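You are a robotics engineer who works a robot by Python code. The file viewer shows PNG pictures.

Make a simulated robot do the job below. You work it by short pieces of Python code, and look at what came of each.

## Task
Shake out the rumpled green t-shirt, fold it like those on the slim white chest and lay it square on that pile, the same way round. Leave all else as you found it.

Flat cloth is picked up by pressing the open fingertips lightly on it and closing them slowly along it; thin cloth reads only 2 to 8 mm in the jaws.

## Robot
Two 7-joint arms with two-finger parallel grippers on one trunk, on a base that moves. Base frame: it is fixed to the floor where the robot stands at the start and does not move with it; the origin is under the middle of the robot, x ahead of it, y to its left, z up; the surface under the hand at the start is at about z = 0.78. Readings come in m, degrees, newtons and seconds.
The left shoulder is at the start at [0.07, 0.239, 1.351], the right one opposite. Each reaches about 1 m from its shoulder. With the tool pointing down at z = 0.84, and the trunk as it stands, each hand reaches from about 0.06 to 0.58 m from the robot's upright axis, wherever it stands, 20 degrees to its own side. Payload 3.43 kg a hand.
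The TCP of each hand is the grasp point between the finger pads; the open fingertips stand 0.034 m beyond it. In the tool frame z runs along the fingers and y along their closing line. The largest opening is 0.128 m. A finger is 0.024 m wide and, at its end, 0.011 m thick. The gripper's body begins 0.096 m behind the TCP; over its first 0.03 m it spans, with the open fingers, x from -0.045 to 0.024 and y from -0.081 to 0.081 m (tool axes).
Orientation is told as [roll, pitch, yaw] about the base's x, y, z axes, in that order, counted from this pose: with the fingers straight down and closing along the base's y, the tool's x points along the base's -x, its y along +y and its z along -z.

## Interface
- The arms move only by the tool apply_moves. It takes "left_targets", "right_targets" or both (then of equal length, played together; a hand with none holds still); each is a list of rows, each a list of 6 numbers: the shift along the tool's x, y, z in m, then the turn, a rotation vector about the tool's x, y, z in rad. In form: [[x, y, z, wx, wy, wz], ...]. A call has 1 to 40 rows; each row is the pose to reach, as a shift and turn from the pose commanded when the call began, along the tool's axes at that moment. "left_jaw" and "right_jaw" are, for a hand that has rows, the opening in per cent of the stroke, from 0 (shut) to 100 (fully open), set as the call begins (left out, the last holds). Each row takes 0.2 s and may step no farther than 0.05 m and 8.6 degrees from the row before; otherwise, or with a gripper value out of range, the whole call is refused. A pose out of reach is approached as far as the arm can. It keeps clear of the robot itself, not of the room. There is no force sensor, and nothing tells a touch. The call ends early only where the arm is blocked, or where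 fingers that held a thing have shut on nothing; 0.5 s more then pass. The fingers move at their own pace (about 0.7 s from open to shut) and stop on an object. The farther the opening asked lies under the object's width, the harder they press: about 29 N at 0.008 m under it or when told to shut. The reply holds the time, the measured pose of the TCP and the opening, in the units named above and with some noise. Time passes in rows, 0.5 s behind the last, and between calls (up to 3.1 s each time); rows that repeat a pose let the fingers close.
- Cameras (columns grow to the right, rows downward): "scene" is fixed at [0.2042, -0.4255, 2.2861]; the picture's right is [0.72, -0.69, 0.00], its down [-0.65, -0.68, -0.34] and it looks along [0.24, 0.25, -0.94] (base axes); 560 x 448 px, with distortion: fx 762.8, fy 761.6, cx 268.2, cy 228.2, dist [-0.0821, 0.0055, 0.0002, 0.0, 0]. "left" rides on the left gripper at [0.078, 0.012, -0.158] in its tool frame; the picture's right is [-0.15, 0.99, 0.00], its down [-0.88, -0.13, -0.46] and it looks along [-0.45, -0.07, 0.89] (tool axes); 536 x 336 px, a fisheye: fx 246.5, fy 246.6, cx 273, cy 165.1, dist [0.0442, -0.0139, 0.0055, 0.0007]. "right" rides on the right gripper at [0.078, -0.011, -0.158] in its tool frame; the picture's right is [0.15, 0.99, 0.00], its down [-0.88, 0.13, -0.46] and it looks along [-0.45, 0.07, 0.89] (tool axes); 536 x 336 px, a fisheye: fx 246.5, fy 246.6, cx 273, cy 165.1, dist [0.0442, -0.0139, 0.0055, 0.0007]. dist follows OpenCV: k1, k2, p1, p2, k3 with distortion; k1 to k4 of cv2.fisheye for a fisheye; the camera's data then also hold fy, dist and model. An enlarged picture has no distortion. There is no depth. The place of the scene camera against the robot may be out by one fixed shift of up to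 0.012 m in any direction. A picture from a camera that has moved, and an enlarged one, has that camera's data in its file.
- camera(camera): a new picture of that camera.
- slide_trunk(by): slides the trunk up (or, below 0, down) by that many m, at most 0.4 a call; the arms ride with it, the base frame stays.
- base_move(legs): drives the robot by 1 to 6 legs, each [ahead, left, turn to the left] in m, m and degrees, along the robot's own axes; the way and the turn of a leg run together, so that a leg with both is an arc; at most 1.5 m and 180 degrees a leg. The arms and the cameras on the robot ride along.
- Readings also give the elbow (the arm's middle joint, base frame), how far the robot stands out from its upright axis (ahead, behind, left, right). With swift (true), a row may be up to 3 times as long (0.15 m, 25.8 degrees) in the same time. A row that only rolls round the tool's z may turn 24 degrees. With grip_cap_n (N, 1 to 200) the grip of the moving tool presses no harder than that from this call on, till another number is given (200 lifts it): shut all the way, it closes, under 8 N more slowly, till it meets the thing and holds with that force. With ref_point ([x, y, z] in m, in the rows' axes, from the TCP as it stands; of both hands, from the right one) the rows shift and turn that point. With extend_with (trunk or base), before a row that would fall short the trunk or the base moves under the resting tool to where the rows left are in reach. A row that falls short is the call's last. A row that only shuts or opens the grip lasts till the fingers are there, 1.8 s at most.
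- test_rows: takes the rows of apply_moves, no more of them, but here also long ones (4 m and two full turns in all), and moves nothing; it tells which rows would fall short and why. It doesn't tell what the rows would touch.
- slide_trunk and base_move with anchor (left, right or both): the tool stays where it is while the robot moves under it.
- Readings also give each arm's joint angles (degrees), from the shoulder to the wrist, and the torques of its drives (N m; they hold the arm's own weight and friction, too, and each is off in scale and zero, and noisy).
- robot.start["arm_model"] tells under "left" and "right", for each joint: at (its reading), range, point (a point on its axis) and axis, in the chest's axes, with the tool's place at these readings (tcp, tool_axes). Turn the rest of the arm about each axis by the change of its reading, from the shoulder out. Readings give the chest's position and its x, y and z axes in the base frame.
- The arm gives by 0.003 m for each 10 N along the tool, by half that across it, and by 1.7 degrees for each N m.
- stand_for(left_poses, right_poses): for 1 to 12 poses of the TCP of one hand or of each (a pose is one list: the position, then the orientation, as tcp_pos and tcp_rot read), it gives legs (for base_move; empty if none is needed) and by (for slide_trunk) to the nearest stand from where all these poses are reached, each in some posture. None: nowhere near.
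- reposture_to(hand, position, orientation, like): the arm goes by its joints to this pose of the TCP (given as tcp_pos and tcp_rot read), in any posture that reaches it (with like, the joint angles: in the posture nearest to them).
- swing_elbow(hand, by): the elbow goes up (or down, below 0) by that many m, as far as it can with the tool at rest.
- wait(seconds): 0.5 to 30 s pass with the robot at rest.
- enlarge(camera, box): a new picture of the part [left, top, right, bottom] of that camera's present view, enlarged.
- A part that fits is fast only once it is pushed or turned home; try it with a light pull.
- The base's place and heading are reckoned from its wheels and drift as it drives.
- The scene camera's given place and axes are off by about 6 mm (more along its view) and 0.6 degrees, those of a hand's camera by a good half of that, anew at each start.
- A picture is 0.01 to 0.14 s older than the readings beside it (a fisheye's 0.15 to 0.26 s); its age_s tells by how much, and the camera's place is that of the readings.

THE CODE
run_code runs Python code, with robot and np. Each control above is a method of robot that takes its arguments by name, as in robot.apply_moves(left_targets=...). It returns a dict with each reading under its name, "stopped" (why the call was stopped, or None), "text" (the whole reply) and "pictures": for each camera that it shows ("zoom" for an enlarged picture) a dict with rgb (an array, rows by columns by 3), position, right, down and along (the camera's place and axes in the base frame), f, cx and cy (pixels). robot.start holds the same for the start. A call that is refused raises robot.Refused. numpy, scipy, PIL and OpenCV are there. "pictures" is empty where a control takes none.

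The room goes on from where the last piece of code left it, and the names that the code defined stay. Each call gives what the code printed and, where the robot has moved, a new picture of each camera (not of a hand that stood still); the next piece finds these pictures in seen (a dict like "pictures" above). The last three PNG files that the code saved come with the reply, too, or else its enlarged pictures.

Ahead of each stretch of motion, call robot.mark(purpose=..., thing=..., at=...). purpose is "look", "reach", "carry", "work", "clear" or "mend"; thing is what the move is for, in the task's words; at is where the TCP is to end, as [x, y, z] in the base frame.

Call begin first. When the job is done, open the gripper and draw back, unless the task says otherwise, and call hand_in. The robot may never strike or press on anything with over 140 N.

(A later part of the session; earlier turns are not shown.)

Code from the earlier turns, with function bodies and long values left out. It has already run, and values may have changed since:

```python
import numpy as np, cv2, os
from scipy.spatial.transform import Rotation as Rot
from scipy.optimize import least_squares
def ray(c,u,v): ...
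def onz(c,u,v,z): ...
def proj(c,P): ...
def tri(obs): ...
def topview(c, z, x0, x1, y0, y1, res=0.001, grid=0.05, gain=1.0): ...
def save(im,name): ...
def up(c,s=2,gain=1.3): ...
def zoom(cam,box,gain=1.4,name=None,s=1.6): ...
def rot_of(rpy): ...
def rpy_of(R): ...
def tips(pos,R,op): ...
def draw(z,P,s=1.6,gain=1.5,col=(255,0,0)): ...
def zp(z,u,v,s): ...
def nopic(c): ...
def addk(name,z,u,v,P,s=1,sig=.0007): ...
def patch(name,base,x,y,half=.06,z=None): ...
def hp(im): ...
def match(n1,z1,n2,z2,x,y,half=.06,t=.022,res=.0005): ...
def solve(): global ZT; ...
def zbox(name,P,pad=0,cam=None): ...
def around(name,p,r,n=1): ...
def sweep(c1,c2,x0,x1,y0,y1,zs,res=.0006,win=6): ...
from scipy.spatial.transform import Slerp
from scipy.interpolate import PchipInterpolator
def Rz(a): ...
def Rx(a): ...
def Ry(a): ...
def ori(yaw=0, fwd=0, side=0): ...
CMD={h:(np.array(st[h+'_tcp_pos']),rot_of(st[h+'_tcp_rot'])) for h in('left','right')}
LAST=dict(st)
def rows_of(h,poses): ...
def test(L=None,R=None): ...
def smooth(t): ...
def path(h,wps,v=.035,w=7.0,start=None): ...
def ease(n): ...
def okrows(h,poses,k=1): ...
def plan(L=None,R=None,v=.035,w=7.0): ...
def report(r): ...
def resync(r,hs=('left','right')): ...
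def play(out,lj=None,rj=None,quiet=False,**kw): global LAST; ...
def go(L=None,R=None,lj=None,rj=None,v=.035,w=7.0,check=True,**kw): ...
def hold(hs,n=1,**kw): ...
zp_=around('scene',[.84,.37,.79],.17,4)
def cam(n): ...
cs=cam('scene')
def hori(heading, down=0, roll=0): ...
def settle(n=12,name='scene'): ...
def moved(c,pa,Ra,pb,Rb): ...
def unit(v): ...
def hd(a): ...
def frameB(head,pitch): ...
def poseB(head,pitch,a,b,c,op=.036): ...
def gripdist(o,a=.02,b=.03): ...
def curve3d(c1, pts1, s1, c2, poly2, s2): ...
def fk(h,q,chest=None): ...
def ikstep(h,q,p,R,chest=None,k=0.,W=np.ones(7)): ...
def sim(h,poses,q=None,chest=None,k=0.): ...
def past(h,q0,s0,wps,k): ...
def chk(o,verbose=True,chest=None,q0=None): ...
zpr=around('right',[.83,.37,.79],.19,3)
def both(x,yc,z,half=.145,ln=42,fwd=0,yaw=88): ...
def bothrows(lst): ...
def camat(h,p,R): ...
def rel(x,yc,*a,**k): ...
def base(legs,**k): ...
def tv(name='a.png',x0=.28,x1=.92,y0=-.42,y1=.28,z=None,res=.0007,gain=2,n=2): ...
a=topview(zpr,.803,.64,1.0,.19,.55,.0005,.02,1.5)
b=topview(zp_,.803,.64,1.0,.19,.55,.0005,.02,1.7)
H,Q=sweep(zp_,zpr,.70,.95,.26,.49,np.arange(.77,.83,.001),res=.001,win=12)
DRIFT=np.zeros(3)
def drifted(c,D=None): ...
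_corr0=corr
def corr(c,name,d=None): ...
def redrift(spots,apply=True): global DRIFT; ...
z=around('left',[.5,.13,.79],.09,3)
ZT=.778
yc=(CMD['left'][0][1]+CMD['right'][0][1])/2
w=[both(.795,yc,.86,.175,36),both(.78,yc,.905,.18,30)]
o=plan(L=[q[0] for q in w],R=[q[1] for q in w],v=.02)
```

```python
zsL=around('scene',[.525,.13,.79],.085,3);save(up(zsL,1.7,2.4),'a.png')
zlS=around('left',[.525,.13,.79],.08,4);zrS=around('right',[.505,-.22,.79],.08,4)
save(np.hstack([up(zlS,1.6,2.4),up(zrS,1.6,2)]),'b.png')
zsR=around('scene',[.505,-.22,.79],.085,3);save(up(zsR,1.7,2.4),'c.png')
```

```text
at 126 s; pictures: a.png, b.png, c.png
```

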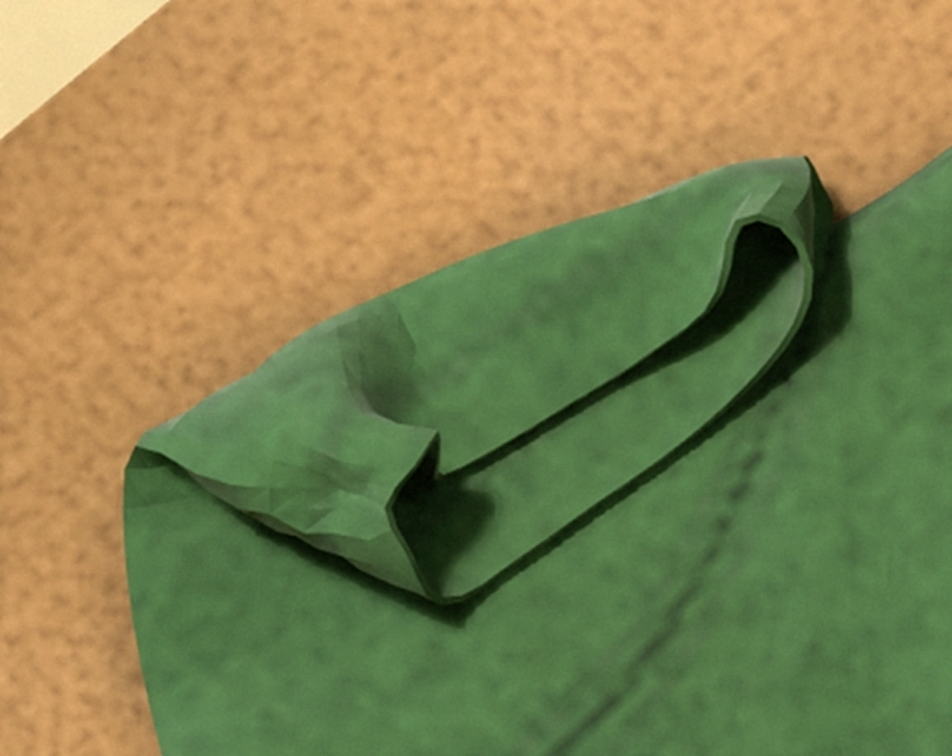

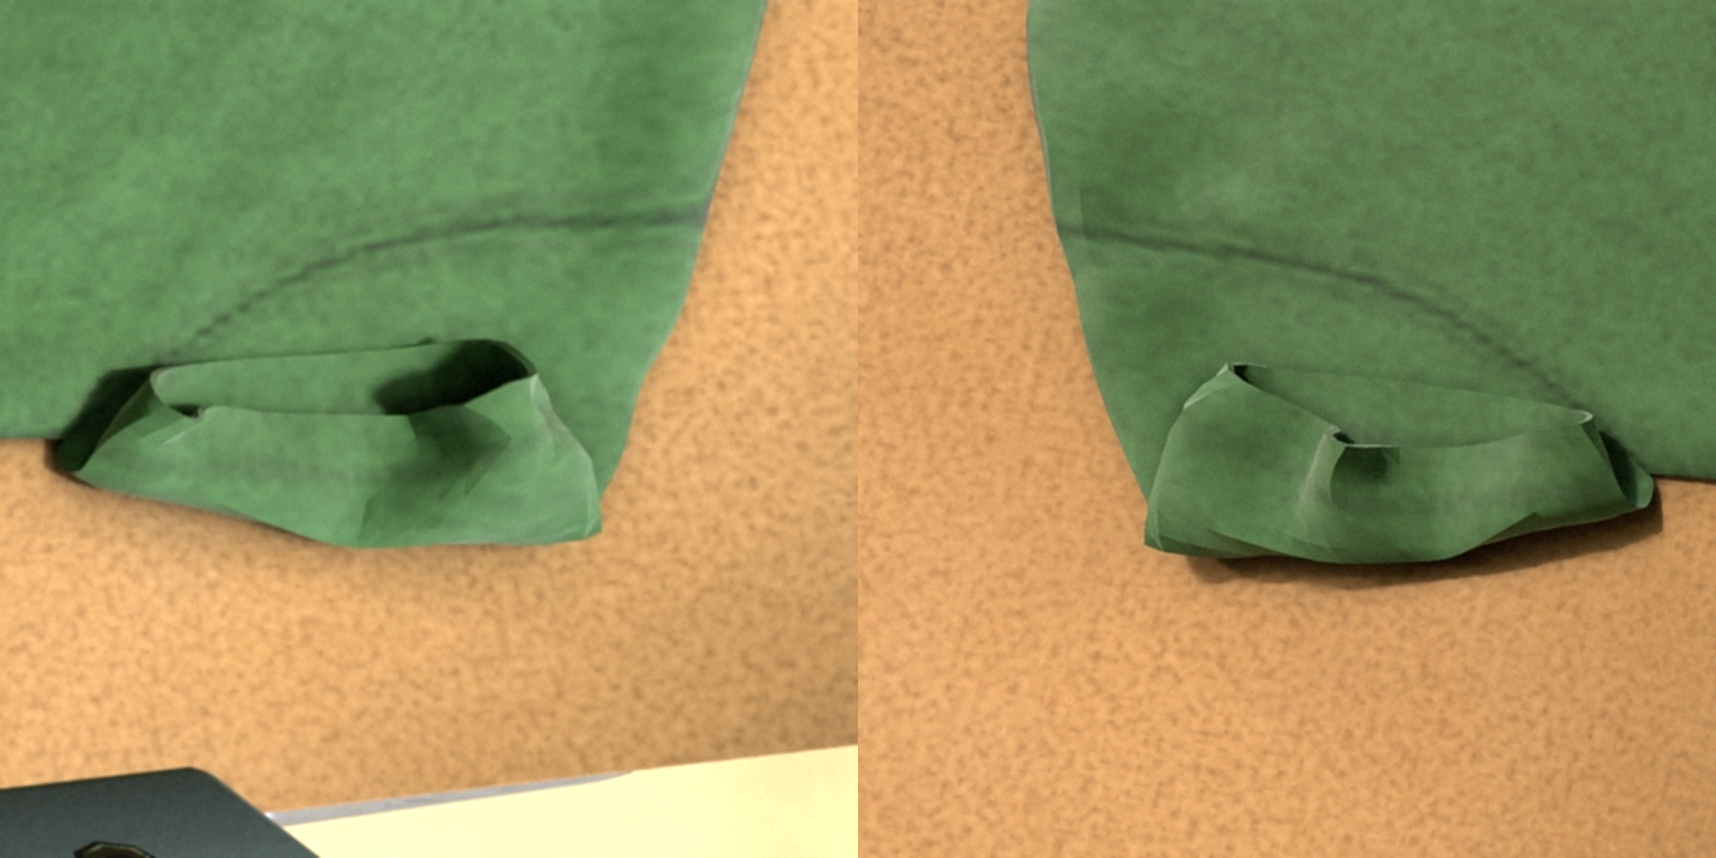

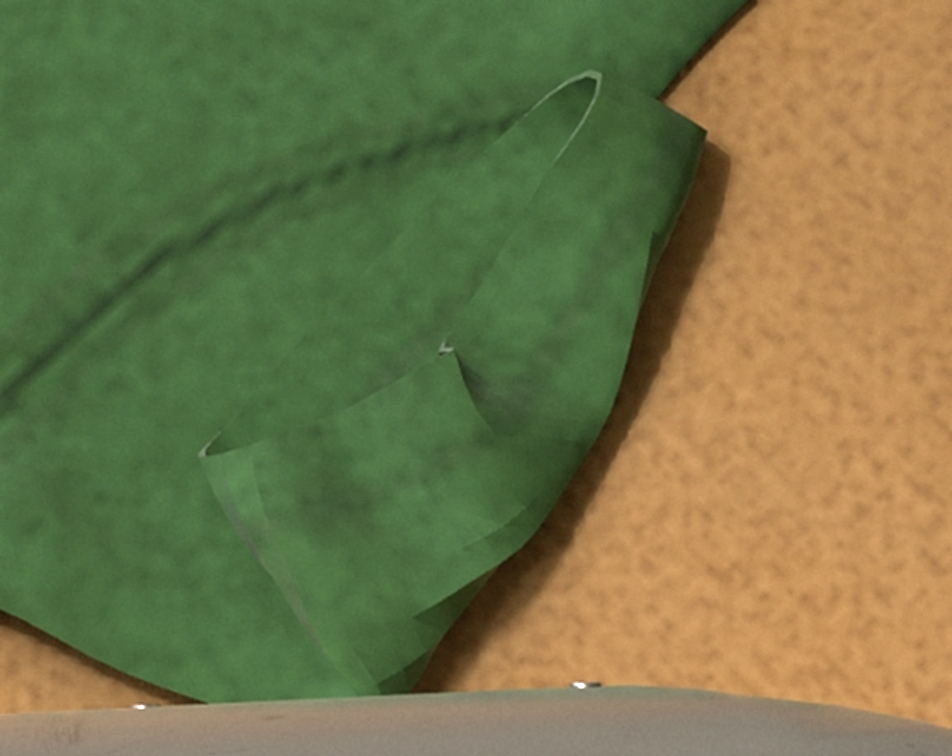

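```python
for nm,a,b in[('L pleat peak',(388,508),(537,376)),('L pleat 2',(438,433),(468,404)),('L pleat foot',(440,477),(415,415)),('L low edge',(455,600),(480,341)),('L fold corner',(138,447),(598,530)),('L underarm fold',(805,158),(78,473)),('L underarm loop',(755,220),(155,385))]:
    print(nm,tri([zp(zsL,*a,1.7),zp(zlS,*b,1.6)]))
for nm,a,b in[('R pleat',(446,347),(1330-858,434)),('R top seam end',(201,453),(1228-858,364)),('R underarm',(597,73),(1590-858,414)),('R fold',(706,131),(1645-858,506))]:
    print(nm,tri([zp(zsR,*a,1.7),zp(zrS,*b,1.6)]))
H,Q=sweep(zsL,zlS,.47,.58,.08,.17,np.arange(.775,.815,.0005),res=.0005,win=8)
for x in np.arange(.56,.475,-.01):
    print('%.2f'%x,' '.join(('%4d'%(H[int((.58-x)/.0005),int((.17-y)/.0005)]*1000) if Q[int((.58-x)/.0005),int((.17-y)/.0005)]>.4 else '   .') for y in np.arange(.16,.085,-.01)))
```

```text
L pleat peak (array([0.498 , 0.1195, 0.8041]), array([0.0004, 0.0004]))
L pleat 2 (array([0.5115, 0.1233, 0.8029]), array([0.0006, 0.0006]))
L pleat foot (array([0.5099, 0.1231, 0.7887]), array([0.0006, 0.0006]))
L low edge (array([0.4972, 0.1075, 0.7923]), array([0.001, 0.001]))
L fold corner (array([0.4806, 0.1562, 0.792 ]), array([0.001, 0.001]))
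L underarm fold (array([0.584 , 0.1236, 0.7866]), array([0.0004, 0.0004]))
L underarm loop (array([0.5702, 0.1115, 0.8011]), array([0.0055, 0.0055]))
R pleat (array([ 0.5027, -0.2138,  0.8013]), array([0.0006, 0.0006]))
R top seam end (array([ 0.4652, -0.1981,  0.7892]), array([0.0005, 0.0005]))
R underarm (array([ 0.5534, -0.1976,  0.794 ]), array([0.0013, 0.0013]))
R fold (array([ 0.5618, -0.2158,  0.7816]), array([0.0003, 0.0003]))
0.56  814    .  783  798  798  791  791  782
0.55    .  784  784  796  791  791  810  782
0.54  778  783    .  789  789  811  787  782
0.53  778  782    .  788  789  788  787  799
0.52  784  785  782  788  790  787  814  788
0.51  784    .    .  803  788  787  788  782
0.50    .    .  798  805  800  798  786  785
0.49    .    .  797  795    .  792  791  781
0.48  787  788  780  786    .  789  779  796
at 126 s; pictures: none, as the robot has not moved
```

```python
def caps(h,q,chest=None):
    P,Q,pts,_=fk(h,q,chest);z=Q[:,2];y=Q[:,1];x=Q[:,0];b=P-.125*z-.01*x;cm=P+.078*x-.165*z
    return [(pts[1],pts[3],.075),(pts[3],pts[5],.06),(pts[5],P-.13*z,.055),(b-.055*y,b+.055*y,.042),(cm,cm,.025),(P-.1*z,P+.03*z,.018)]
def segd(a,b,c,d):
    t=np.linspace(0,1,12)[:,None];A=a+(b-a)*t;C=c+(d-c)*t
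    return np.linalg.norm(A[:,None]-C[None],axis=2).min()
def gap(o,chest=None,q0=None):
    Qs={h:(sim(h,o[h],None if q0 is None else q0[h],chest)[1] if h in o else None) for h in('left','right')}
    n=len(next(iter(o.values())));out=[]
    for i in range(n):
        C={h:caps(h,Qs[h][i] if h in o else (LAST[h+'_joint angles'] if q0 is None else q0[h]),chest) for h in Qs}
        out.append(min(segd(a[0],a[1],b[0],b[1])-a[2]-b[2] for a in C['left'] for b in C['right']))
    return np.round(out,2)
def tipat(tip,R): return (np.array(tip,float)-.034*R[:,2],R)
ch=np.array(LAST['chest position'])+[0,0,-.08]
Rh=ori(-181.5);Lh=ori(90,0,-10)
o=plan(L=[([.62,.0,.92],ori(89,0,-20)),tipat([.502,-.222,.83],Lh),tipat([.502,-.222,.789],Lh)],R=[([.785,-.21,.89],ori(-140,0,12)),tipat([.79,-.195,.82],Rh),tipat([.79,-.195,.779],Rh)])
o2={'left':[tipat([.495,y,z],Lh) for y,z in[(-.2,.84),(-.13,.86),(-.05,.84),(0,.795)]],'right':[tipat([.79,y,z],ori(-181.5,0,s)) for y,z,s in[(-.17,.80,-5),(-.14,.82,-20),(-.12,.81,-33),(-.10,.795,-42)]]}
oo={h:o[h]+o2[h] for h in o};chk(oo,chest=ch);print(gap(oo,ch))
```

```text
left n 20 elbow y 0.136 0.468 xmax 0.55 zmin 0.92 end [0.39 0.34 0.92] wrist [0.49 0.05 1.06] q [  34.    6.  -60.  110.   40. -109.  165.] margin [85.  1. 44. 34. 61.  2.  2.] err 0.0
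right n 20 elbow y -0.425 -0.102 xmax 0.55 zmin 1.13 end [ 0.54 -0.1   1.13] wrist [0.79 0.08 1.  ] q [  72.   -3. -107.   37. -118.   96.   48.] margin [94. 20. 40. 35. 46. 19. 97.] err 0.0
[0.28 0.27 0.25 0.24 0.23 0.2  0.17 0.15 0.12 0.1  0.09 0.06 0.05 0.05
 0.04 0.04 0.03 0.03 0.04 0.03]
at 126 s; pictures: none, as the robot has not moved
```

```python
for ln in (-10,-18):
  for dz in (-.08,-.04):
    ch=np.array(LAST['chest position'])+[0,0,dz]
    Lh=ori(-90,0,ln)
    o=plan(L=[([.64,.02,.93],ori(0,0,-18)),tipat([.502,-.222,.84],Lh),tipat([.502,-.222,.789],Lh)],R=[([.785,-.21,.89],ori(-140,0,12)),tipat([.79,-.195,.82],Rh),tipat([.79,-.195,.779],Rh)])
    o2={'left':[tipat([.495,y,z],Lh) for y,z in[(-.2,.84),(-.13,.86),(-.05,.84),(0,.795)]],'right':[tipat([.79,y,z],ori(-181.5,0,s)) for y,z,s in[(-.17,.80,-5),(-.14,.82,-20),(-.12,.81,-33),(-.10,.795,-42)]]}
    oo={h:o[h]+o2[h] for h in o};print(ln,dz);chk(oo,chest=ch);print(gap(oo,ch)[-14:])
```

```text
-10 -0.08
left n 32 elbow y 0.143 0.467 xmax 0.56 zmin 1.17 end [0.56 0.35 1.2 ] wrist [0.5  0.05 1.06] q [  82.    7. -116.  110.   69.  -58.   19.] margin [85.  2. 31. 34. 59. 50. 48.] err 0.0
right n 32 elbow y -0.425 -0.102 xmax 0.55 zmin 1.13 end [ 0.54 -0.1   1.13] wrist [0.79 0.08 1.  ] q [  72.   -3. -107.   37. -118.   96.   48.] margin [94. 20. 40. 35. 46. 19. 95.] err 0.0
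[0.12 0.1  0.1  0.08 0.07 0.05 0.05 0.04 0.04 0.04 0.03 0.03 0.05 0.03]
-10 -0.04
left n 32 elbow y 0.137 0.459 xmax 0.56 zmin 1.18 end [0.56 0.34 1.22] wrist [0.5  0.05 1.06] q [  80.    6. -120.  106.   66.  -55.   20.] margin [87.  1. 27. 38. 60. 53. 51.] err 0.0
right n 32 elbow y -0.415 -0.062 xmax 0.54 zmin 1.14 end [ 0.52 -0.06  1.14] wrist [0.79 0.08 1.  ] q [  67.   -9. -107.   23. -120.   91.   43.] margin [97. 14. 40. 21. 44. 24. 92.] err 0.0
[0.12 0.1  0.1  0.08 0.06 0.05 0.04 0.04 0.04 0.04 0.03 0.03 0.04 0.  ]
-18 -0.08
left n 31 elbow y 0.178 0.467 xmax 0.56 zmin 1.16 end [0.55 0.39 1.19] wrist [0.5  0.08 1.05] q [  81.   12. -117.  113.   63.  -51.   20.] margin [85.  7. 30. 31. 59. 53. 48.] err 0.0
right n 31 elbow y -0.425 -0.102 xmax 0.55 zmin 1.13 end [ 0.54 -0.1   1.13] wrist [0.79 0.08 1.  ] q [  72.   -3. -107.   37. -118.   96.   48.] margin [94. 20. 40. 35. 46. 19. 95.] err 0.0
[0.13 0.12 0.11 0.11 0.1  0.09 0.08 0.07 0.07 0.07 0.06 0.07 0.07 0.06]
-18 -0.04
left n 31 elbow y 0.171 0.459 xmax 0.56 zmin 1.18 end [0.55 0.38 1.21] wrist [0.5  0.08 1.05] q [  79.   11. -121.  109.   60.  -47.   21.] margin [88.  6. 26. 35. 60. 56. 51.] err 0.0
right n 31 elbow y -0.415 -0.062 xmax 0.54 zmin 1.14 end [ 0.52 -0.06  1.14] wrist [0.79 0.08 1.  ] q [  67.   -9. -107.   23. -120.   91.   43.] margin [97. 14. 40. 21. 44. 24. 92.] err 0.0
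[0.13 0.12 0.11 0.11 0.09 0.08 0.07 0.07 0.07 0.07 0.06 0.07 0.07 0.03]
at 126 s; pictures: none, as the robot has not moved
```

```python
Lh=ori(-90,0,-18);Rh=ori(-181,0,3)
robot.mark(purpose='reach',thing='right side of the green t-shirt (hem end and cuff)',at=[.79,-.196,.813])
r=robot.slide_trunk(by=-.08,anchor='both');LAST.update(r);report(r);resync(r)
o=plan(L=[([.64,.02,.93],ori(0,0,-18)),tipat([.502,-.222,.835],Lh)],R=[([.785,-.215,.89],ori(-140,0,14)),tipat([.788,-.197,.81],Rh)],w=8)
chk(o);print(gap(o)[-8:]);t=test(o['left'],o['right'])['text'];print(t);assert 'every' in t
r=play(o,lj=.03,rj=.034)
zl=around('left',[.502,-.215,.795],.05,3);zr=around('right',[.79,-.2,.785],.05,3)
save(np.hstack([draw(zl,[[.5027,-.2138,.8013],[.4652,-.1981,.7892]],1.6,2),draw(zr,[[.816,-.208,.782]],1.6,2)]),'b.png')
```

```text
left [0.7786, 0.1237, 0.9073] [-1.3, 30.3, 87.7] open 0.0296 err [-1.4  0.   2.3] 0.4 elbow [0.528, 0.467, 1.185] q [78.0, 23.3, -93.4, 70.9, 105.4, -57.1, 127.1] tq [34.54, 2.02, 7.88, 2.07, 0.61, 0.62, -0.46]
right [0.7792, -0.2357, 0.9068] [1.3, 29.9, -87.6] open 0.0296 err [-0.8  0.6  1.8] 0.2 elbow [0.446, -0.43, 1.155] q [67.3, 44.4, -71.9, 64.5, -76.3, 75.8, -78.4] tq [25.24, 3.98, 9.83, 2.28, 0.51, -0.01, -0.24]
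t 128.0 stopped None out [0.78, 0.3, 0.45, 0.6] chest [0.0715, 0.0818, 1.2717] base [0.0639, 0.0816, 0.6]
left n 23 elbow y 0.182 0.468 xmax 0.56 zmin 1.19 end [0.53 0.18 1.19] wrist [ 0.5  -0.14  1.09] q [  80.  -15. -109.   84.   78.  -56.   13.] margin [86.  8. 38. 46. 59. 54. 48.] err 0.0
right n 23 elbow y -0.425 -0.362 xmax 0.5 zmin 1.15 end [ 0.5  -0.36  1.16] wrist [ 0.79 -0.21  1.08] q [ 72.  33. -87.  65. -98.  76.  33.] margin [97. 56. 60. 61. 66. 39. 95.] err 0.0
[0.15 0.14 0.12 0.11 0.11 0.11 0.09 0.08]
every row is in reach
left [0.5021, -0.2107, 0.8646] [-0.1, -17.7, -90.1] open 0.0296 err [ 0.1  0.8 -2.7] 0.3 elbow [0.531, 0.184, 1.193] q [80.3, -15.3, -108.5, 84.4, 77.3, -56.1, 13.6] tq [27.12, -2.76, 9.03, 1.77, 0.18, 0.62, -0.53]
right [0.7879, -0.1988, 0.8437] [-3.2, -0.2, 179.0] open 0.0337 err [-0.1 -0.  -0.3] 0.2 elbow [0.493, -0.367, 1.157] q [71.7, 34.4, -85.7, 67.3, -99.1, 76.8, 34.5] tq [27.3, 2.44, 9.63, 1.59, -0.01, 0.03, -0.09]
t 134.0 stopped None out [0.82, 0.3, 0.31, 0.53] chest [0.0709, 0.0805, 1.2709] base [0.0639, 0.0816, 0.6]
at 134 s; pictures: scene, right, left, b.png
```

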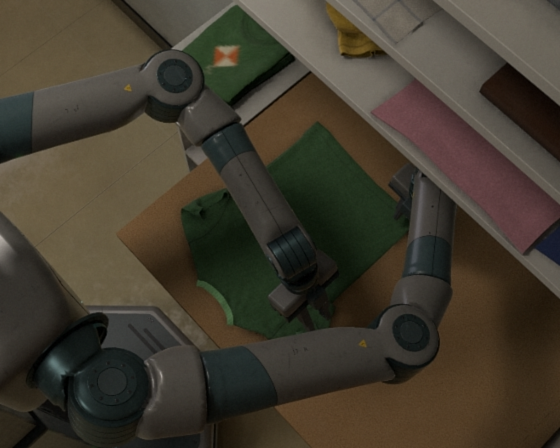

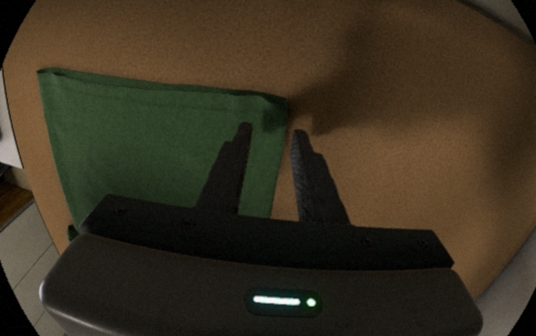

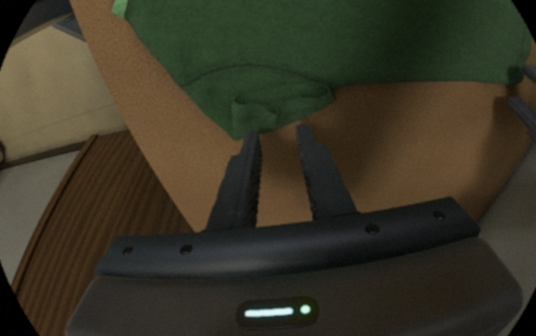

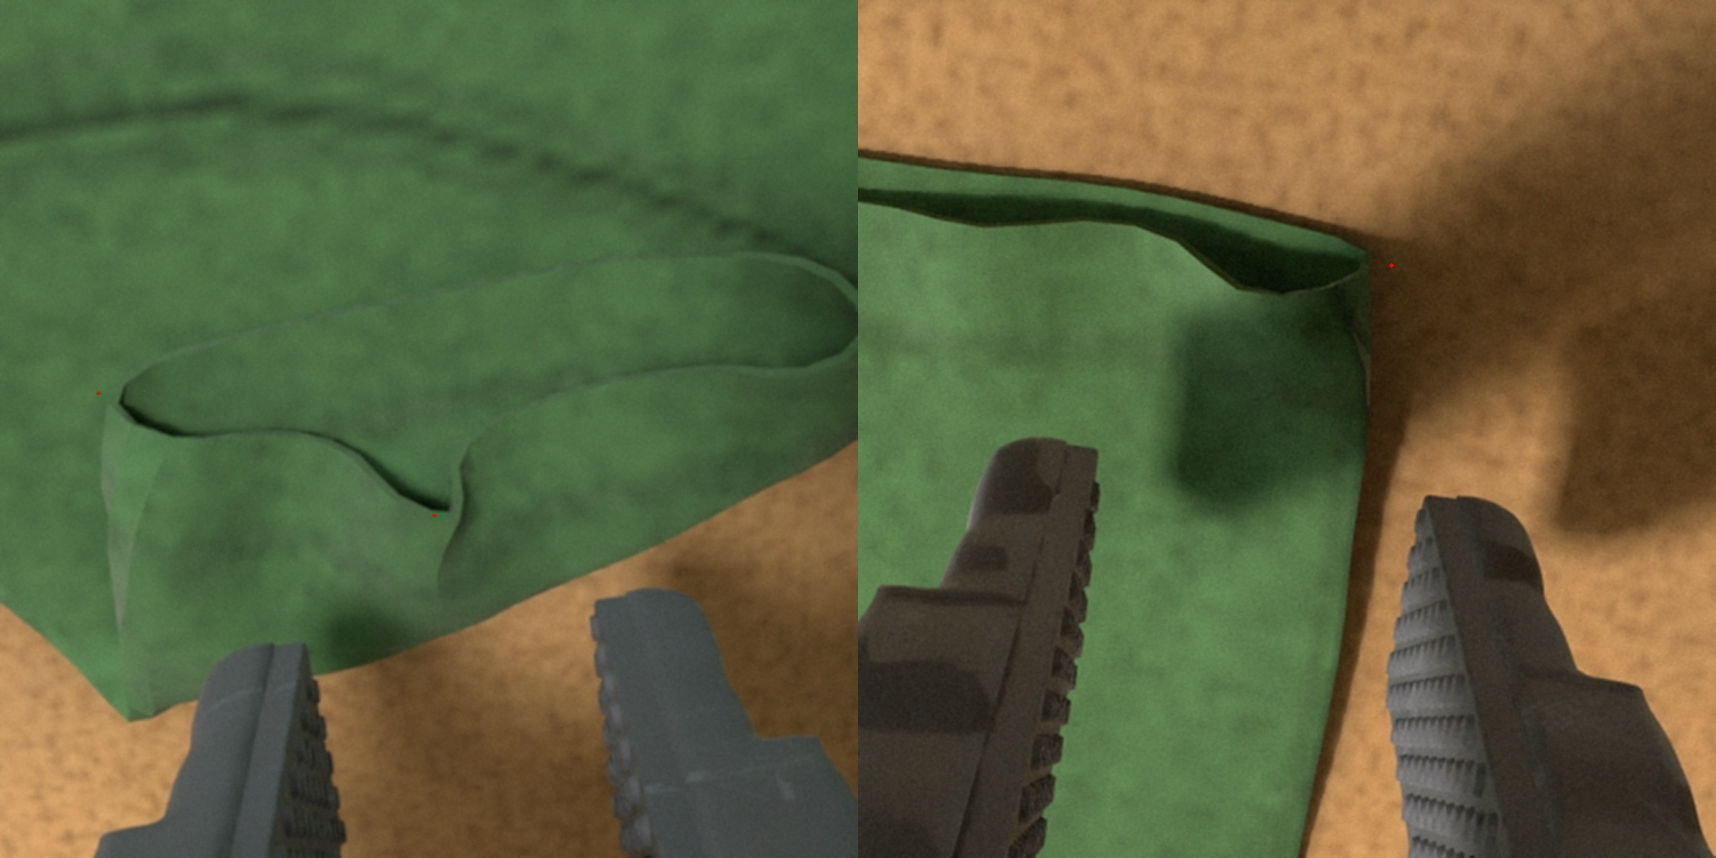

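```python
resync(LAST)
print(onz(zr,(1366-858)/1.6,400/1.6,.783),onz(zr,(1340-858)/1.6,620/1.6,.783))
r=go(L=[tipat([.5025,-.221,.7895],Lh)],R=[tipat([.788,-.195,.779],Rh)],v=.012)
zl=around('left',[.502,-.215,.795],.04,2);zr=around('right',[.79,-.2,.785],.04,2)
zl2=around('left',[.79,-.2,.785],.05,2)
save(np.hstack([up(zl,1.2,2),up(zr,1.2,2),up(zl2,1.2,2.5)[:643]]),'b.png')
```

```text
[ 0.80024811 -0.20764655  0.783     ] [ 0.77217654 -0.20875349  0.783     ]
left [0.502, -0.2107, 0.822] [0.2, -17.9, -90.2] open 0.0296 err [-0.5 -0.2  0.2] 0.3 elbow [0.523, 0.181, 1.162] q [76.0, -15.8, -110.9, 80.9, 74.4, -53.9, 12.2] tq [26.13, -2.91, 8.4, 2.13, 0.07, 0.71, -0.51]
right [0.7881, -0.1966, 0.8153] [-3.0, 0.1, 179.1] open 0.0337 err [0.1 0.2 2.3] 0.2 elbow [0.494, -0.358, 1.142] q [69.6, 33.0, -86.2, 64.5, -100.2, 74.3, 33.5] tq [24.47, 1.54, 8.26, 1.27, -0.17, -0.13, -0.21]
t 135.3 stopped None out [0.82, 0.3, 0.31, 0.52] chest [0.07, 0.0808, 1.2711] base [0.0639, 0.0816, 0.6]
at 135 s; pictures: scene, right, left, b.png
```

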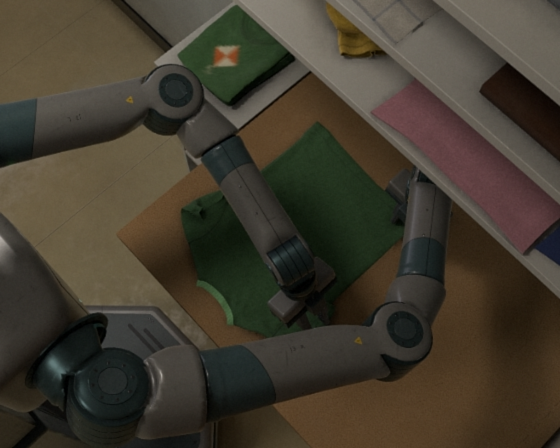

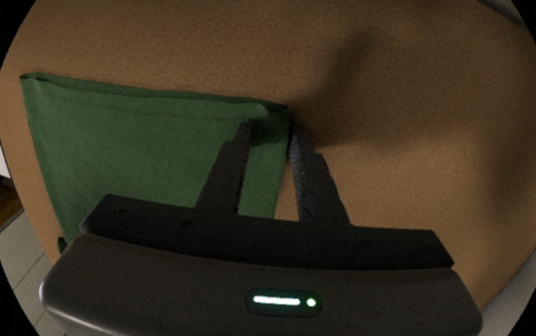

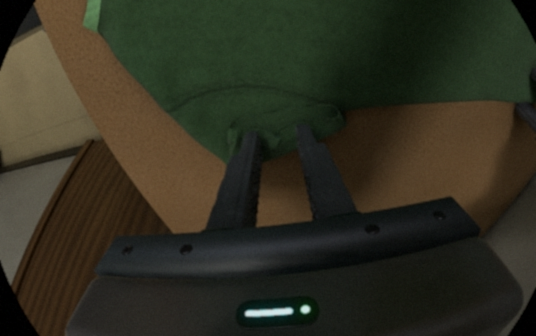

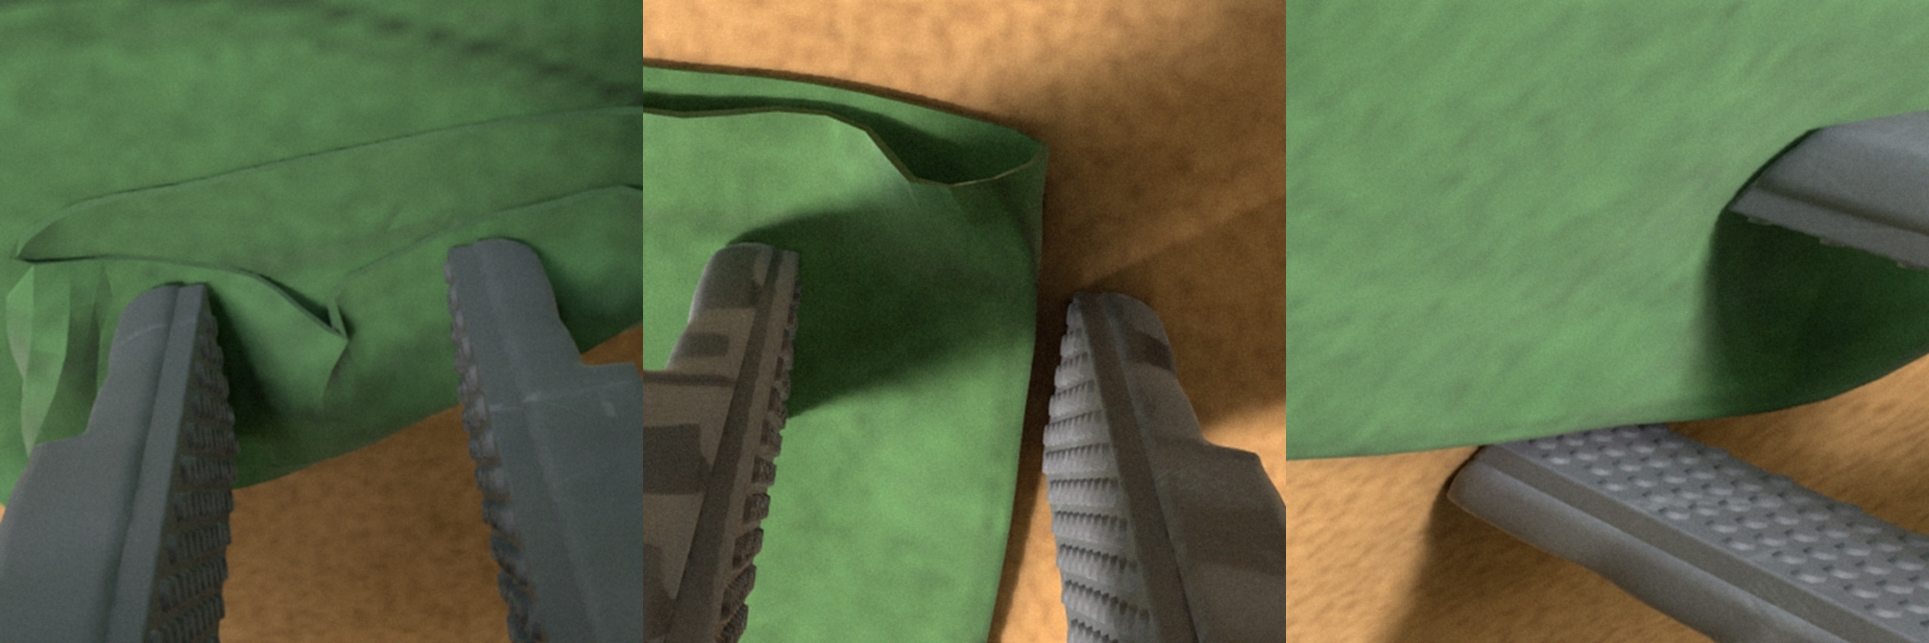

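```python
ZT=.7795
p,R=CMD['right'];pl,Rl=CMD['left']
o={'right':[(p+[0,d,.0007],R) for d in(.005,.010,.013,.013,.013)],'left':[(pl,Rl)]*5}
r=play(o,lj=0,rj=0,grip_cap_n=6)
zl=around('left',[.502,-.215,.795],.04,2);zr=around('right',[.79,-.19,.785],.04,2)
zl2=around('left',[.79,-.19,.785],.05,2)
save(np.hstack([up(zl,1.2,2),up(zr,1.2,2),up(zl2,1.2,2.5)[:643]]),'b.png')
```

```text
left [0.5021, -0.2107, 0.8219] [0.0, -17.8, -90.1] open 0.0026 err [-0.4 -0.2  0.1] 0.2 elbow [0.523, 0.181, 1.162] q [75.9, -15.9, -110.8, 80.6, 74.7, -54.0, 12.0] tq [26.31, -3.1, 8.09, 2.62, 0.29, 0.37, -0.58]
right [0.7885, -0.1829, 0.816] [-2.9, 0.1, 179.0] open 0.0056 err [0.5 0.9 2.3] 0.2 elbow [0.497, -0.351, 1.141] q [69.7, 32.0, -86.3, 64.9, -100.6, 74.5, 35.0] tq [23.17, 3.4, 8.3, 0.93, -0.34, 0.03, -0.17]
t 137.3 stopped None out [0.82, 0.3, 0.31, 0.52] chest [0.0701, 0.0812, 1.271] base [0.0639, 0.0816, 0.6]
at 138 s; pictures: scene, right, left, b.png
```

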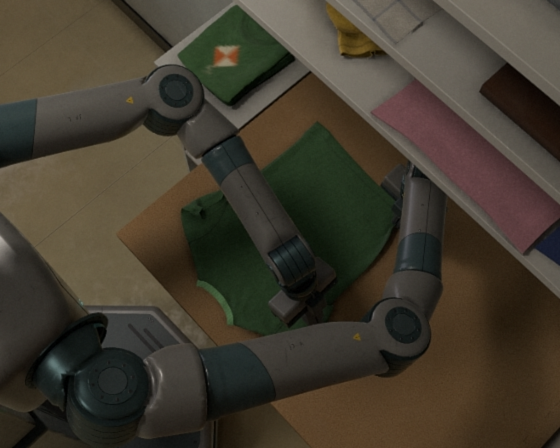

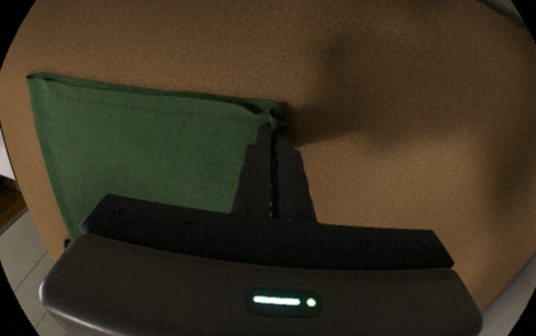

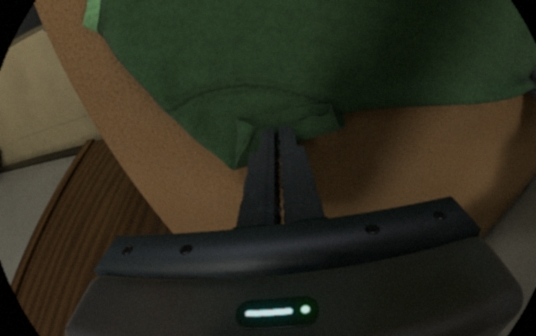

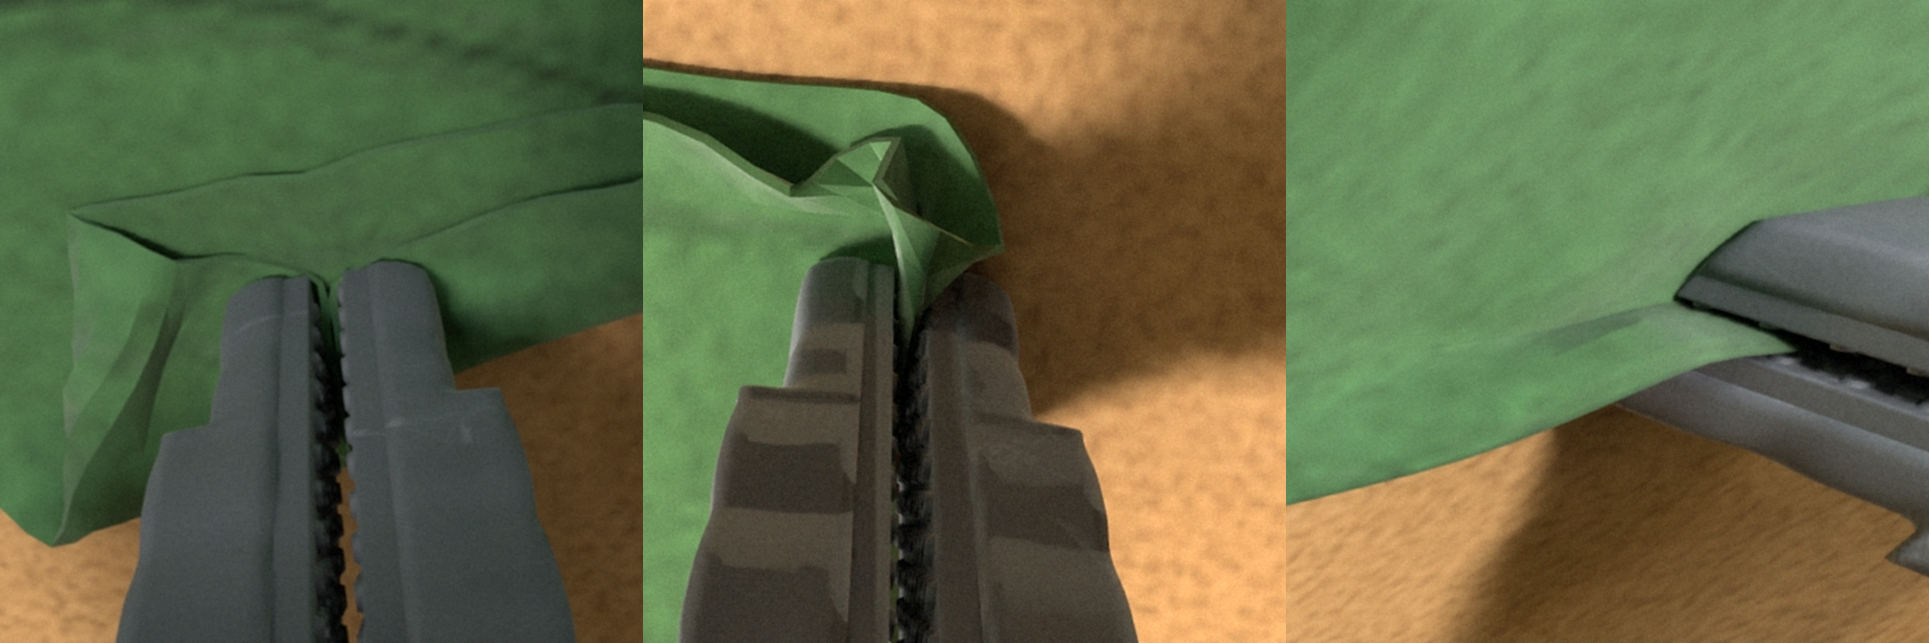

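```python
def synced(L,R,n):
    out={}
    for h,w in(('left',L),('right',R)):
        if not w: continue
        P=[CMD[h]]+list(w);t=np.linspace(0,1,len(P))
        fp=PchipInterpolator(t,np.array([p for p,_ in P]));fr=Slerp(t,Rot.from_matrix([q for _,q in P]))
        out[h]=[(fp(s),fr(min(s,1)).as_matrix()) for s in ease(n)]
        assert okrows(h,out[h]),h
    return out
L=[tipat([x,y,z],ori(-90,0,s)) for x,y,z,s in[(.504,-.205,.835,-18),(.508,-.145,.87,-20),(.512,-.07,.858,-25),(.514,-.004,.803,-30)]]
R=[tipat([x,y,z],ori(-181,0,s)) for x,y,z,s in[(.788,-.172,.805,-3),(.789,-.148,.82,-16),(.789,-.122,.815,-30),(.79,-.105,.798,-40)]]
o=synced(L,R,16);chk(o);print(gap(o));t=test(o['left'],o['right'])['text'];print(t);assert 'every' in t
robot.mark(purpose='work',thing='green t-shirt: fold the right side in',at=list(R[-1][0].round(3)))
r=play(o,lj=0,rj=0,grip_cap_n=15)
cl=cam('left');cr=cam('right');q=tv(None)
save(np.hstack([topview(c,.786,.34,.88,-.25,.17,.0007,.05,g) for c,g in((q,2.2),(cl,2),(cr,2))]),'a.png')
zr=around('right',[.79,-.12,.785],.06,2);save(up(zr,1.4,2),'b.png')
```

```text
left n 16 elbow y 0.181 0.445 xmax 0.56 zmin 1.16 end [0.53 0.45 1.16] wrist [0.51 0.13 1.04] q [  76.   21. -113.  113.   60.  -41.   12.] margin [ 86.   8.  34.  31.  87.  59. 154.] err 0.0
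right n 16 elbow y -0.344 -0.119 xmax 0.55 zmin 1.14 end [ 0.54 -0.12  1.14] wrist [0.79 0.07 1.  ] q [  73.   -1. -106.   40. -118.   96.   48.] margin [ 94.  22.  41.  38.  46.  19. 121.] err 0.0
[0.07 0.07 0.07 0.07 0.06 0.06 0.06 0.06 0.06 0.06 0.06 0.06 0.06 0.07
 0.08 0.08]
every row is in reach
left [0.5134, 0.013, 0.8321] [0.3, -29.8, -89.9] open 0.0022 err [-0.6 -0.  -0.3] 0.4 elbow [0.529, 0.445, 1.16] q [76.2, 20.0, -112.6, 113.4, 58.2, -42.0, 14.0] tq [26.91, 0.1, 8.51, 4.37, 0.1, 0.62, -0.44]
right [0.7905, -0.0825, 0.8237] [40.2, 0.6, 179.4] open 0.0026 err [ 0.5  0.6 -0.3] 0.3 elbow [0.545, -0.129, 1.139] q [73.2, 1.2, -105.4, 43.9, -118.1, 97.2, 50.5] tq [28.53, -1.09, 6.68, 0.06, -0.71, 0.5, -0.11]
t 142.1 stopped None out [0.82, 0.3, 0.43, 0.31] chest [0.0711, 0.0834, 1.2709] base [0.0639, 0.0816, 0.6]
at 142 s; pictures: scene, right, left, a.png, b.png
```

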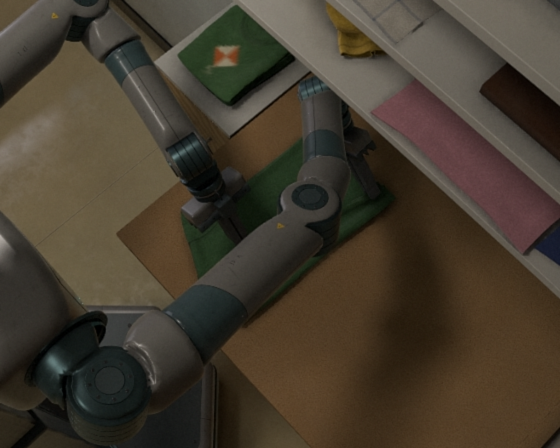

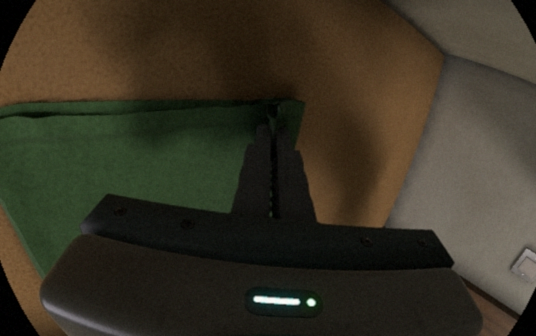

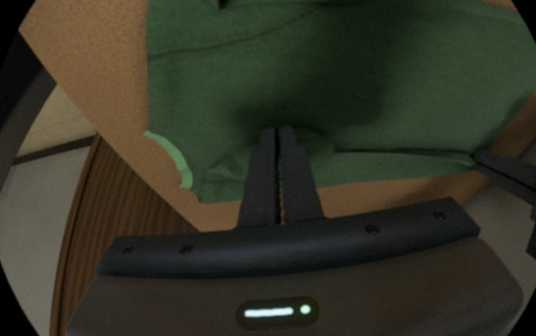

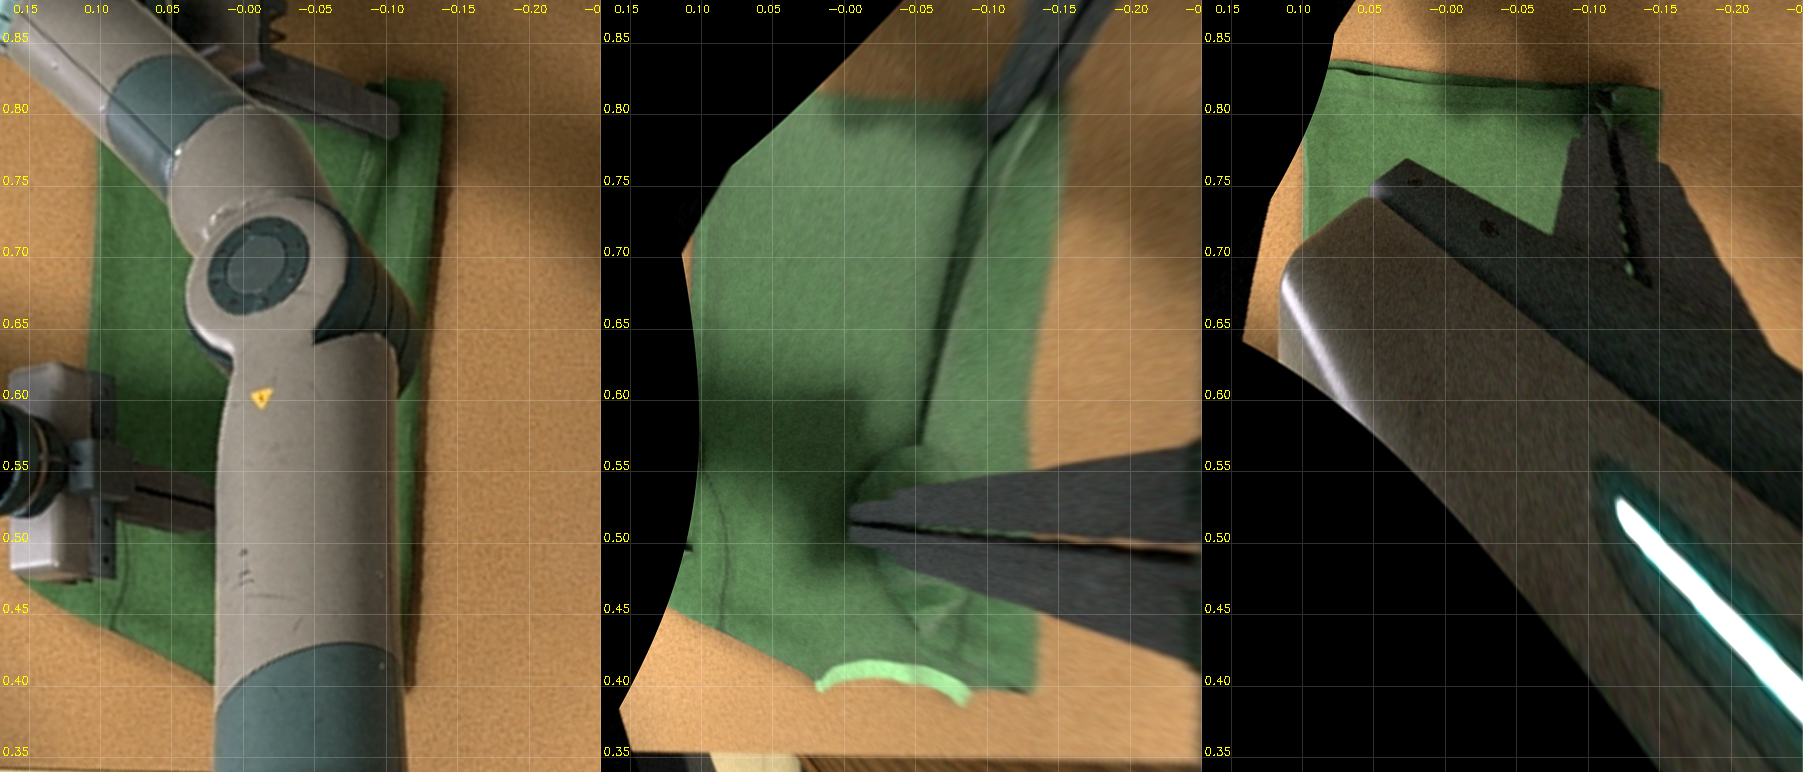

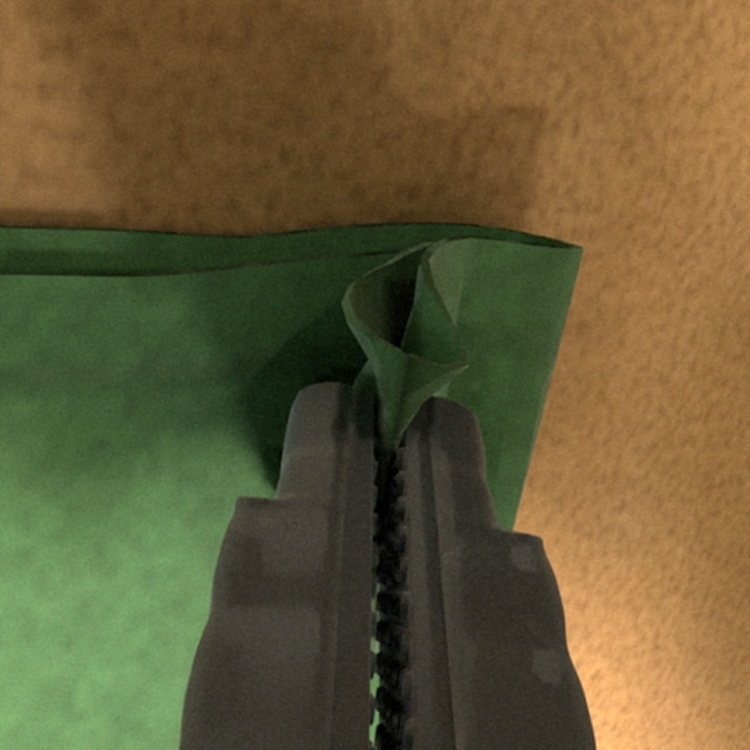

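```python
def green(im):
    f=cv2.GaussianBlur(im.astype(np.float32),(0,0),1)
    return (f[...,1]>f[...,0]*1.08)&(f[...,1]>f[...,2]*1.15)
def edges(c,xs,y0,y1,z=.786,res=.0005):
    for x in xs:
        m=green(topview(c,z,x-.002,x+.002,y0,y1,res,0)).mean(0)>.5;i=np.where(m)[0]
        print('x %.3f'%x,('left %.4f right %.4f'%(y1-i.min()*res,y1-i.max()*res)) if len(i) else None)
q1=tv('a.png',.36,.86,-.2,.0,res=.0006,gain=2.6,n=3)
edges(q1,np.arange(.40,.83,.03),-.2,.16)
z=around('left',[.47,-.07,.79],.11,3);save(up(z,1.8,2.4),'b.png')
```

```text
x 0.400 left -0.0880 right -0.0935
x 0.430 left 0.0725 right 0.0195
x 0.460 left 0.1350 right -0.1155
x 0.490 left 0.0910 right -0.1185
x 0.520 left 0.0915 right -0.1195
x 0.550 left 0.1540 right -0.1205
x 0.580 left 0.1550 right -0.1225
x 0.610 left 0.0915 right -0.1245
x 0.640 left 0.1070 right -0.1145
x 0.670 left 0.1050 right -0.1285
x 0.700 left 0.1035 right -0.1310
x 0.730 left 0.1020 right -0.1345
x 0.760 left 0.1025 right -0.1375
x 0.790 left -0.0395 right -0.1395
x 0.820 left -0.0870 right -0.1410
at 142 s; pictures: a.png, b.png
```

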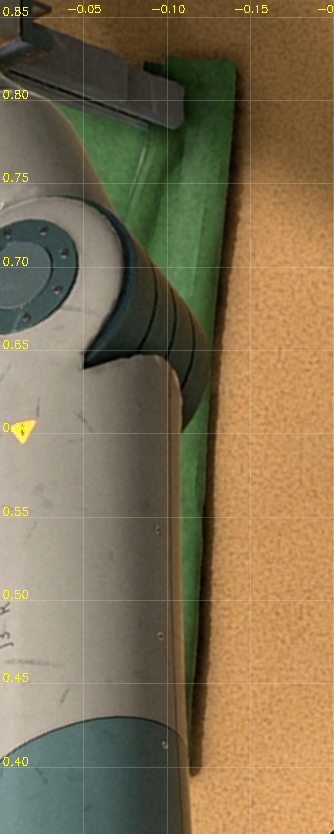

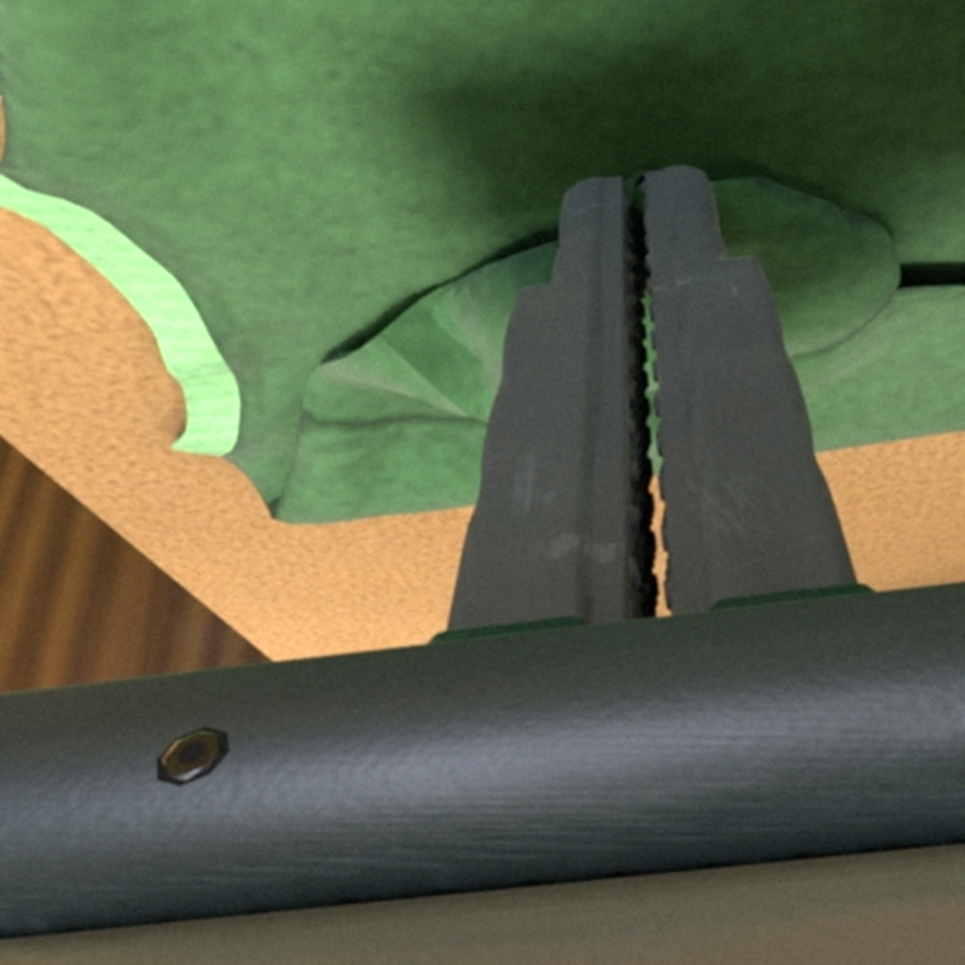

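```python
L=[tipat([x,y,z],ori(-90,0,s)) for x,y,z,s in[(.512,-.03,.84,-28),(.508,-.072,.868,-26),(.508,-.048,.835,-28),(.509,-.033,.801,-30)]]
o=synced(L,None,10);chk(o);print(gap(o))
robot.mark(purpose='work',thing='green t-shirt: set the right fold to width',at=list(L[-1][0].round(3)))
r=play(o)
q1=tv('a.png',.36,.86,-.2,.0,res=.0006,gain=2.6,n=3)
edges(q1,np.arange(.40,.83,.03),-.2,.16)
z=around('left',[.47,-.07,.79],.11,3);save(up(z,1.8,2.4),'b.png')
```

```text
left n 10 elbow y 0.366 0.439 xmax 0.56 zmin 1.15 end [0.54 0.42 1.15] wrist [0.51 0.1  1.03] q [  75.   16. -112.  111.   59.  -42.   15.] margin [ 87.  33.  35.  30.  96.  65. 153.] err 0.0
[0.08 0.06 0.05 0.02 0.01 0.02 0.04 0.06 0.07 0.08]
left [0.5086, -0.0157, 0.8302] [0.2, -30.0, -90.2] open 0.0022 err [-0.4  0.3 -0.2] 0.2 elbow [0.534, 0.419, 1.152] q [75.2, 16.3, -111.6, 111.5, 57.8, -43.2, 15.5] tq [28.14, 0.91, 8.65, 3.86, 0.12, 0.85, -0.44]
right [0.7905, -0.083, 0.823] [40.2, 0.6, 179.4] open 0.0026 err [ 0.5  0.1 -1. ] 0.3 elbow [0.545, -0.13, 1.138] q [73.2, 1.3, -105.4, 44.0, -118.1, 97.2, 50.5] tq [28.93, -2.31, 6.65, -0.34, -0.6, 0.6, -0.14]
t 144.6 stopped None out [0.82, 0.3, 0.4, 0.31] chest [0.0711, 0.0833, 1.2701] base [0.0639, 0.0816, 0.6]
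x 0.400 left -0.0890 right -0.0980
x 0.430 left 0.0725 right -0.1185
x 0.460 left 0.1350 right -0.1235
x 0.490 left 0.1585 right -0.1275
x 0.520 left 0.1600 right -0.1285
x 0.550 left 0.1585 right -0.1300
x 0.580 left 0.1530 right -0.1330
x 0.610 left 0.0620 right -0.1355
x 0.640 left 0.1075 right -0.1375
x 0.670 left 0.1050 right -0.1395
x 0.700 left 0.1035 right -0.1415
x 0.730 left 0.1020 right -0.1430
x 0.760 left 0.1025 right -0.1450
x 0.790 left -0.0400 right -0.1460
x 0.820 left -0.0875 right -0.1445
at 145 s; pictures: scene, left, a.png, b.png
```

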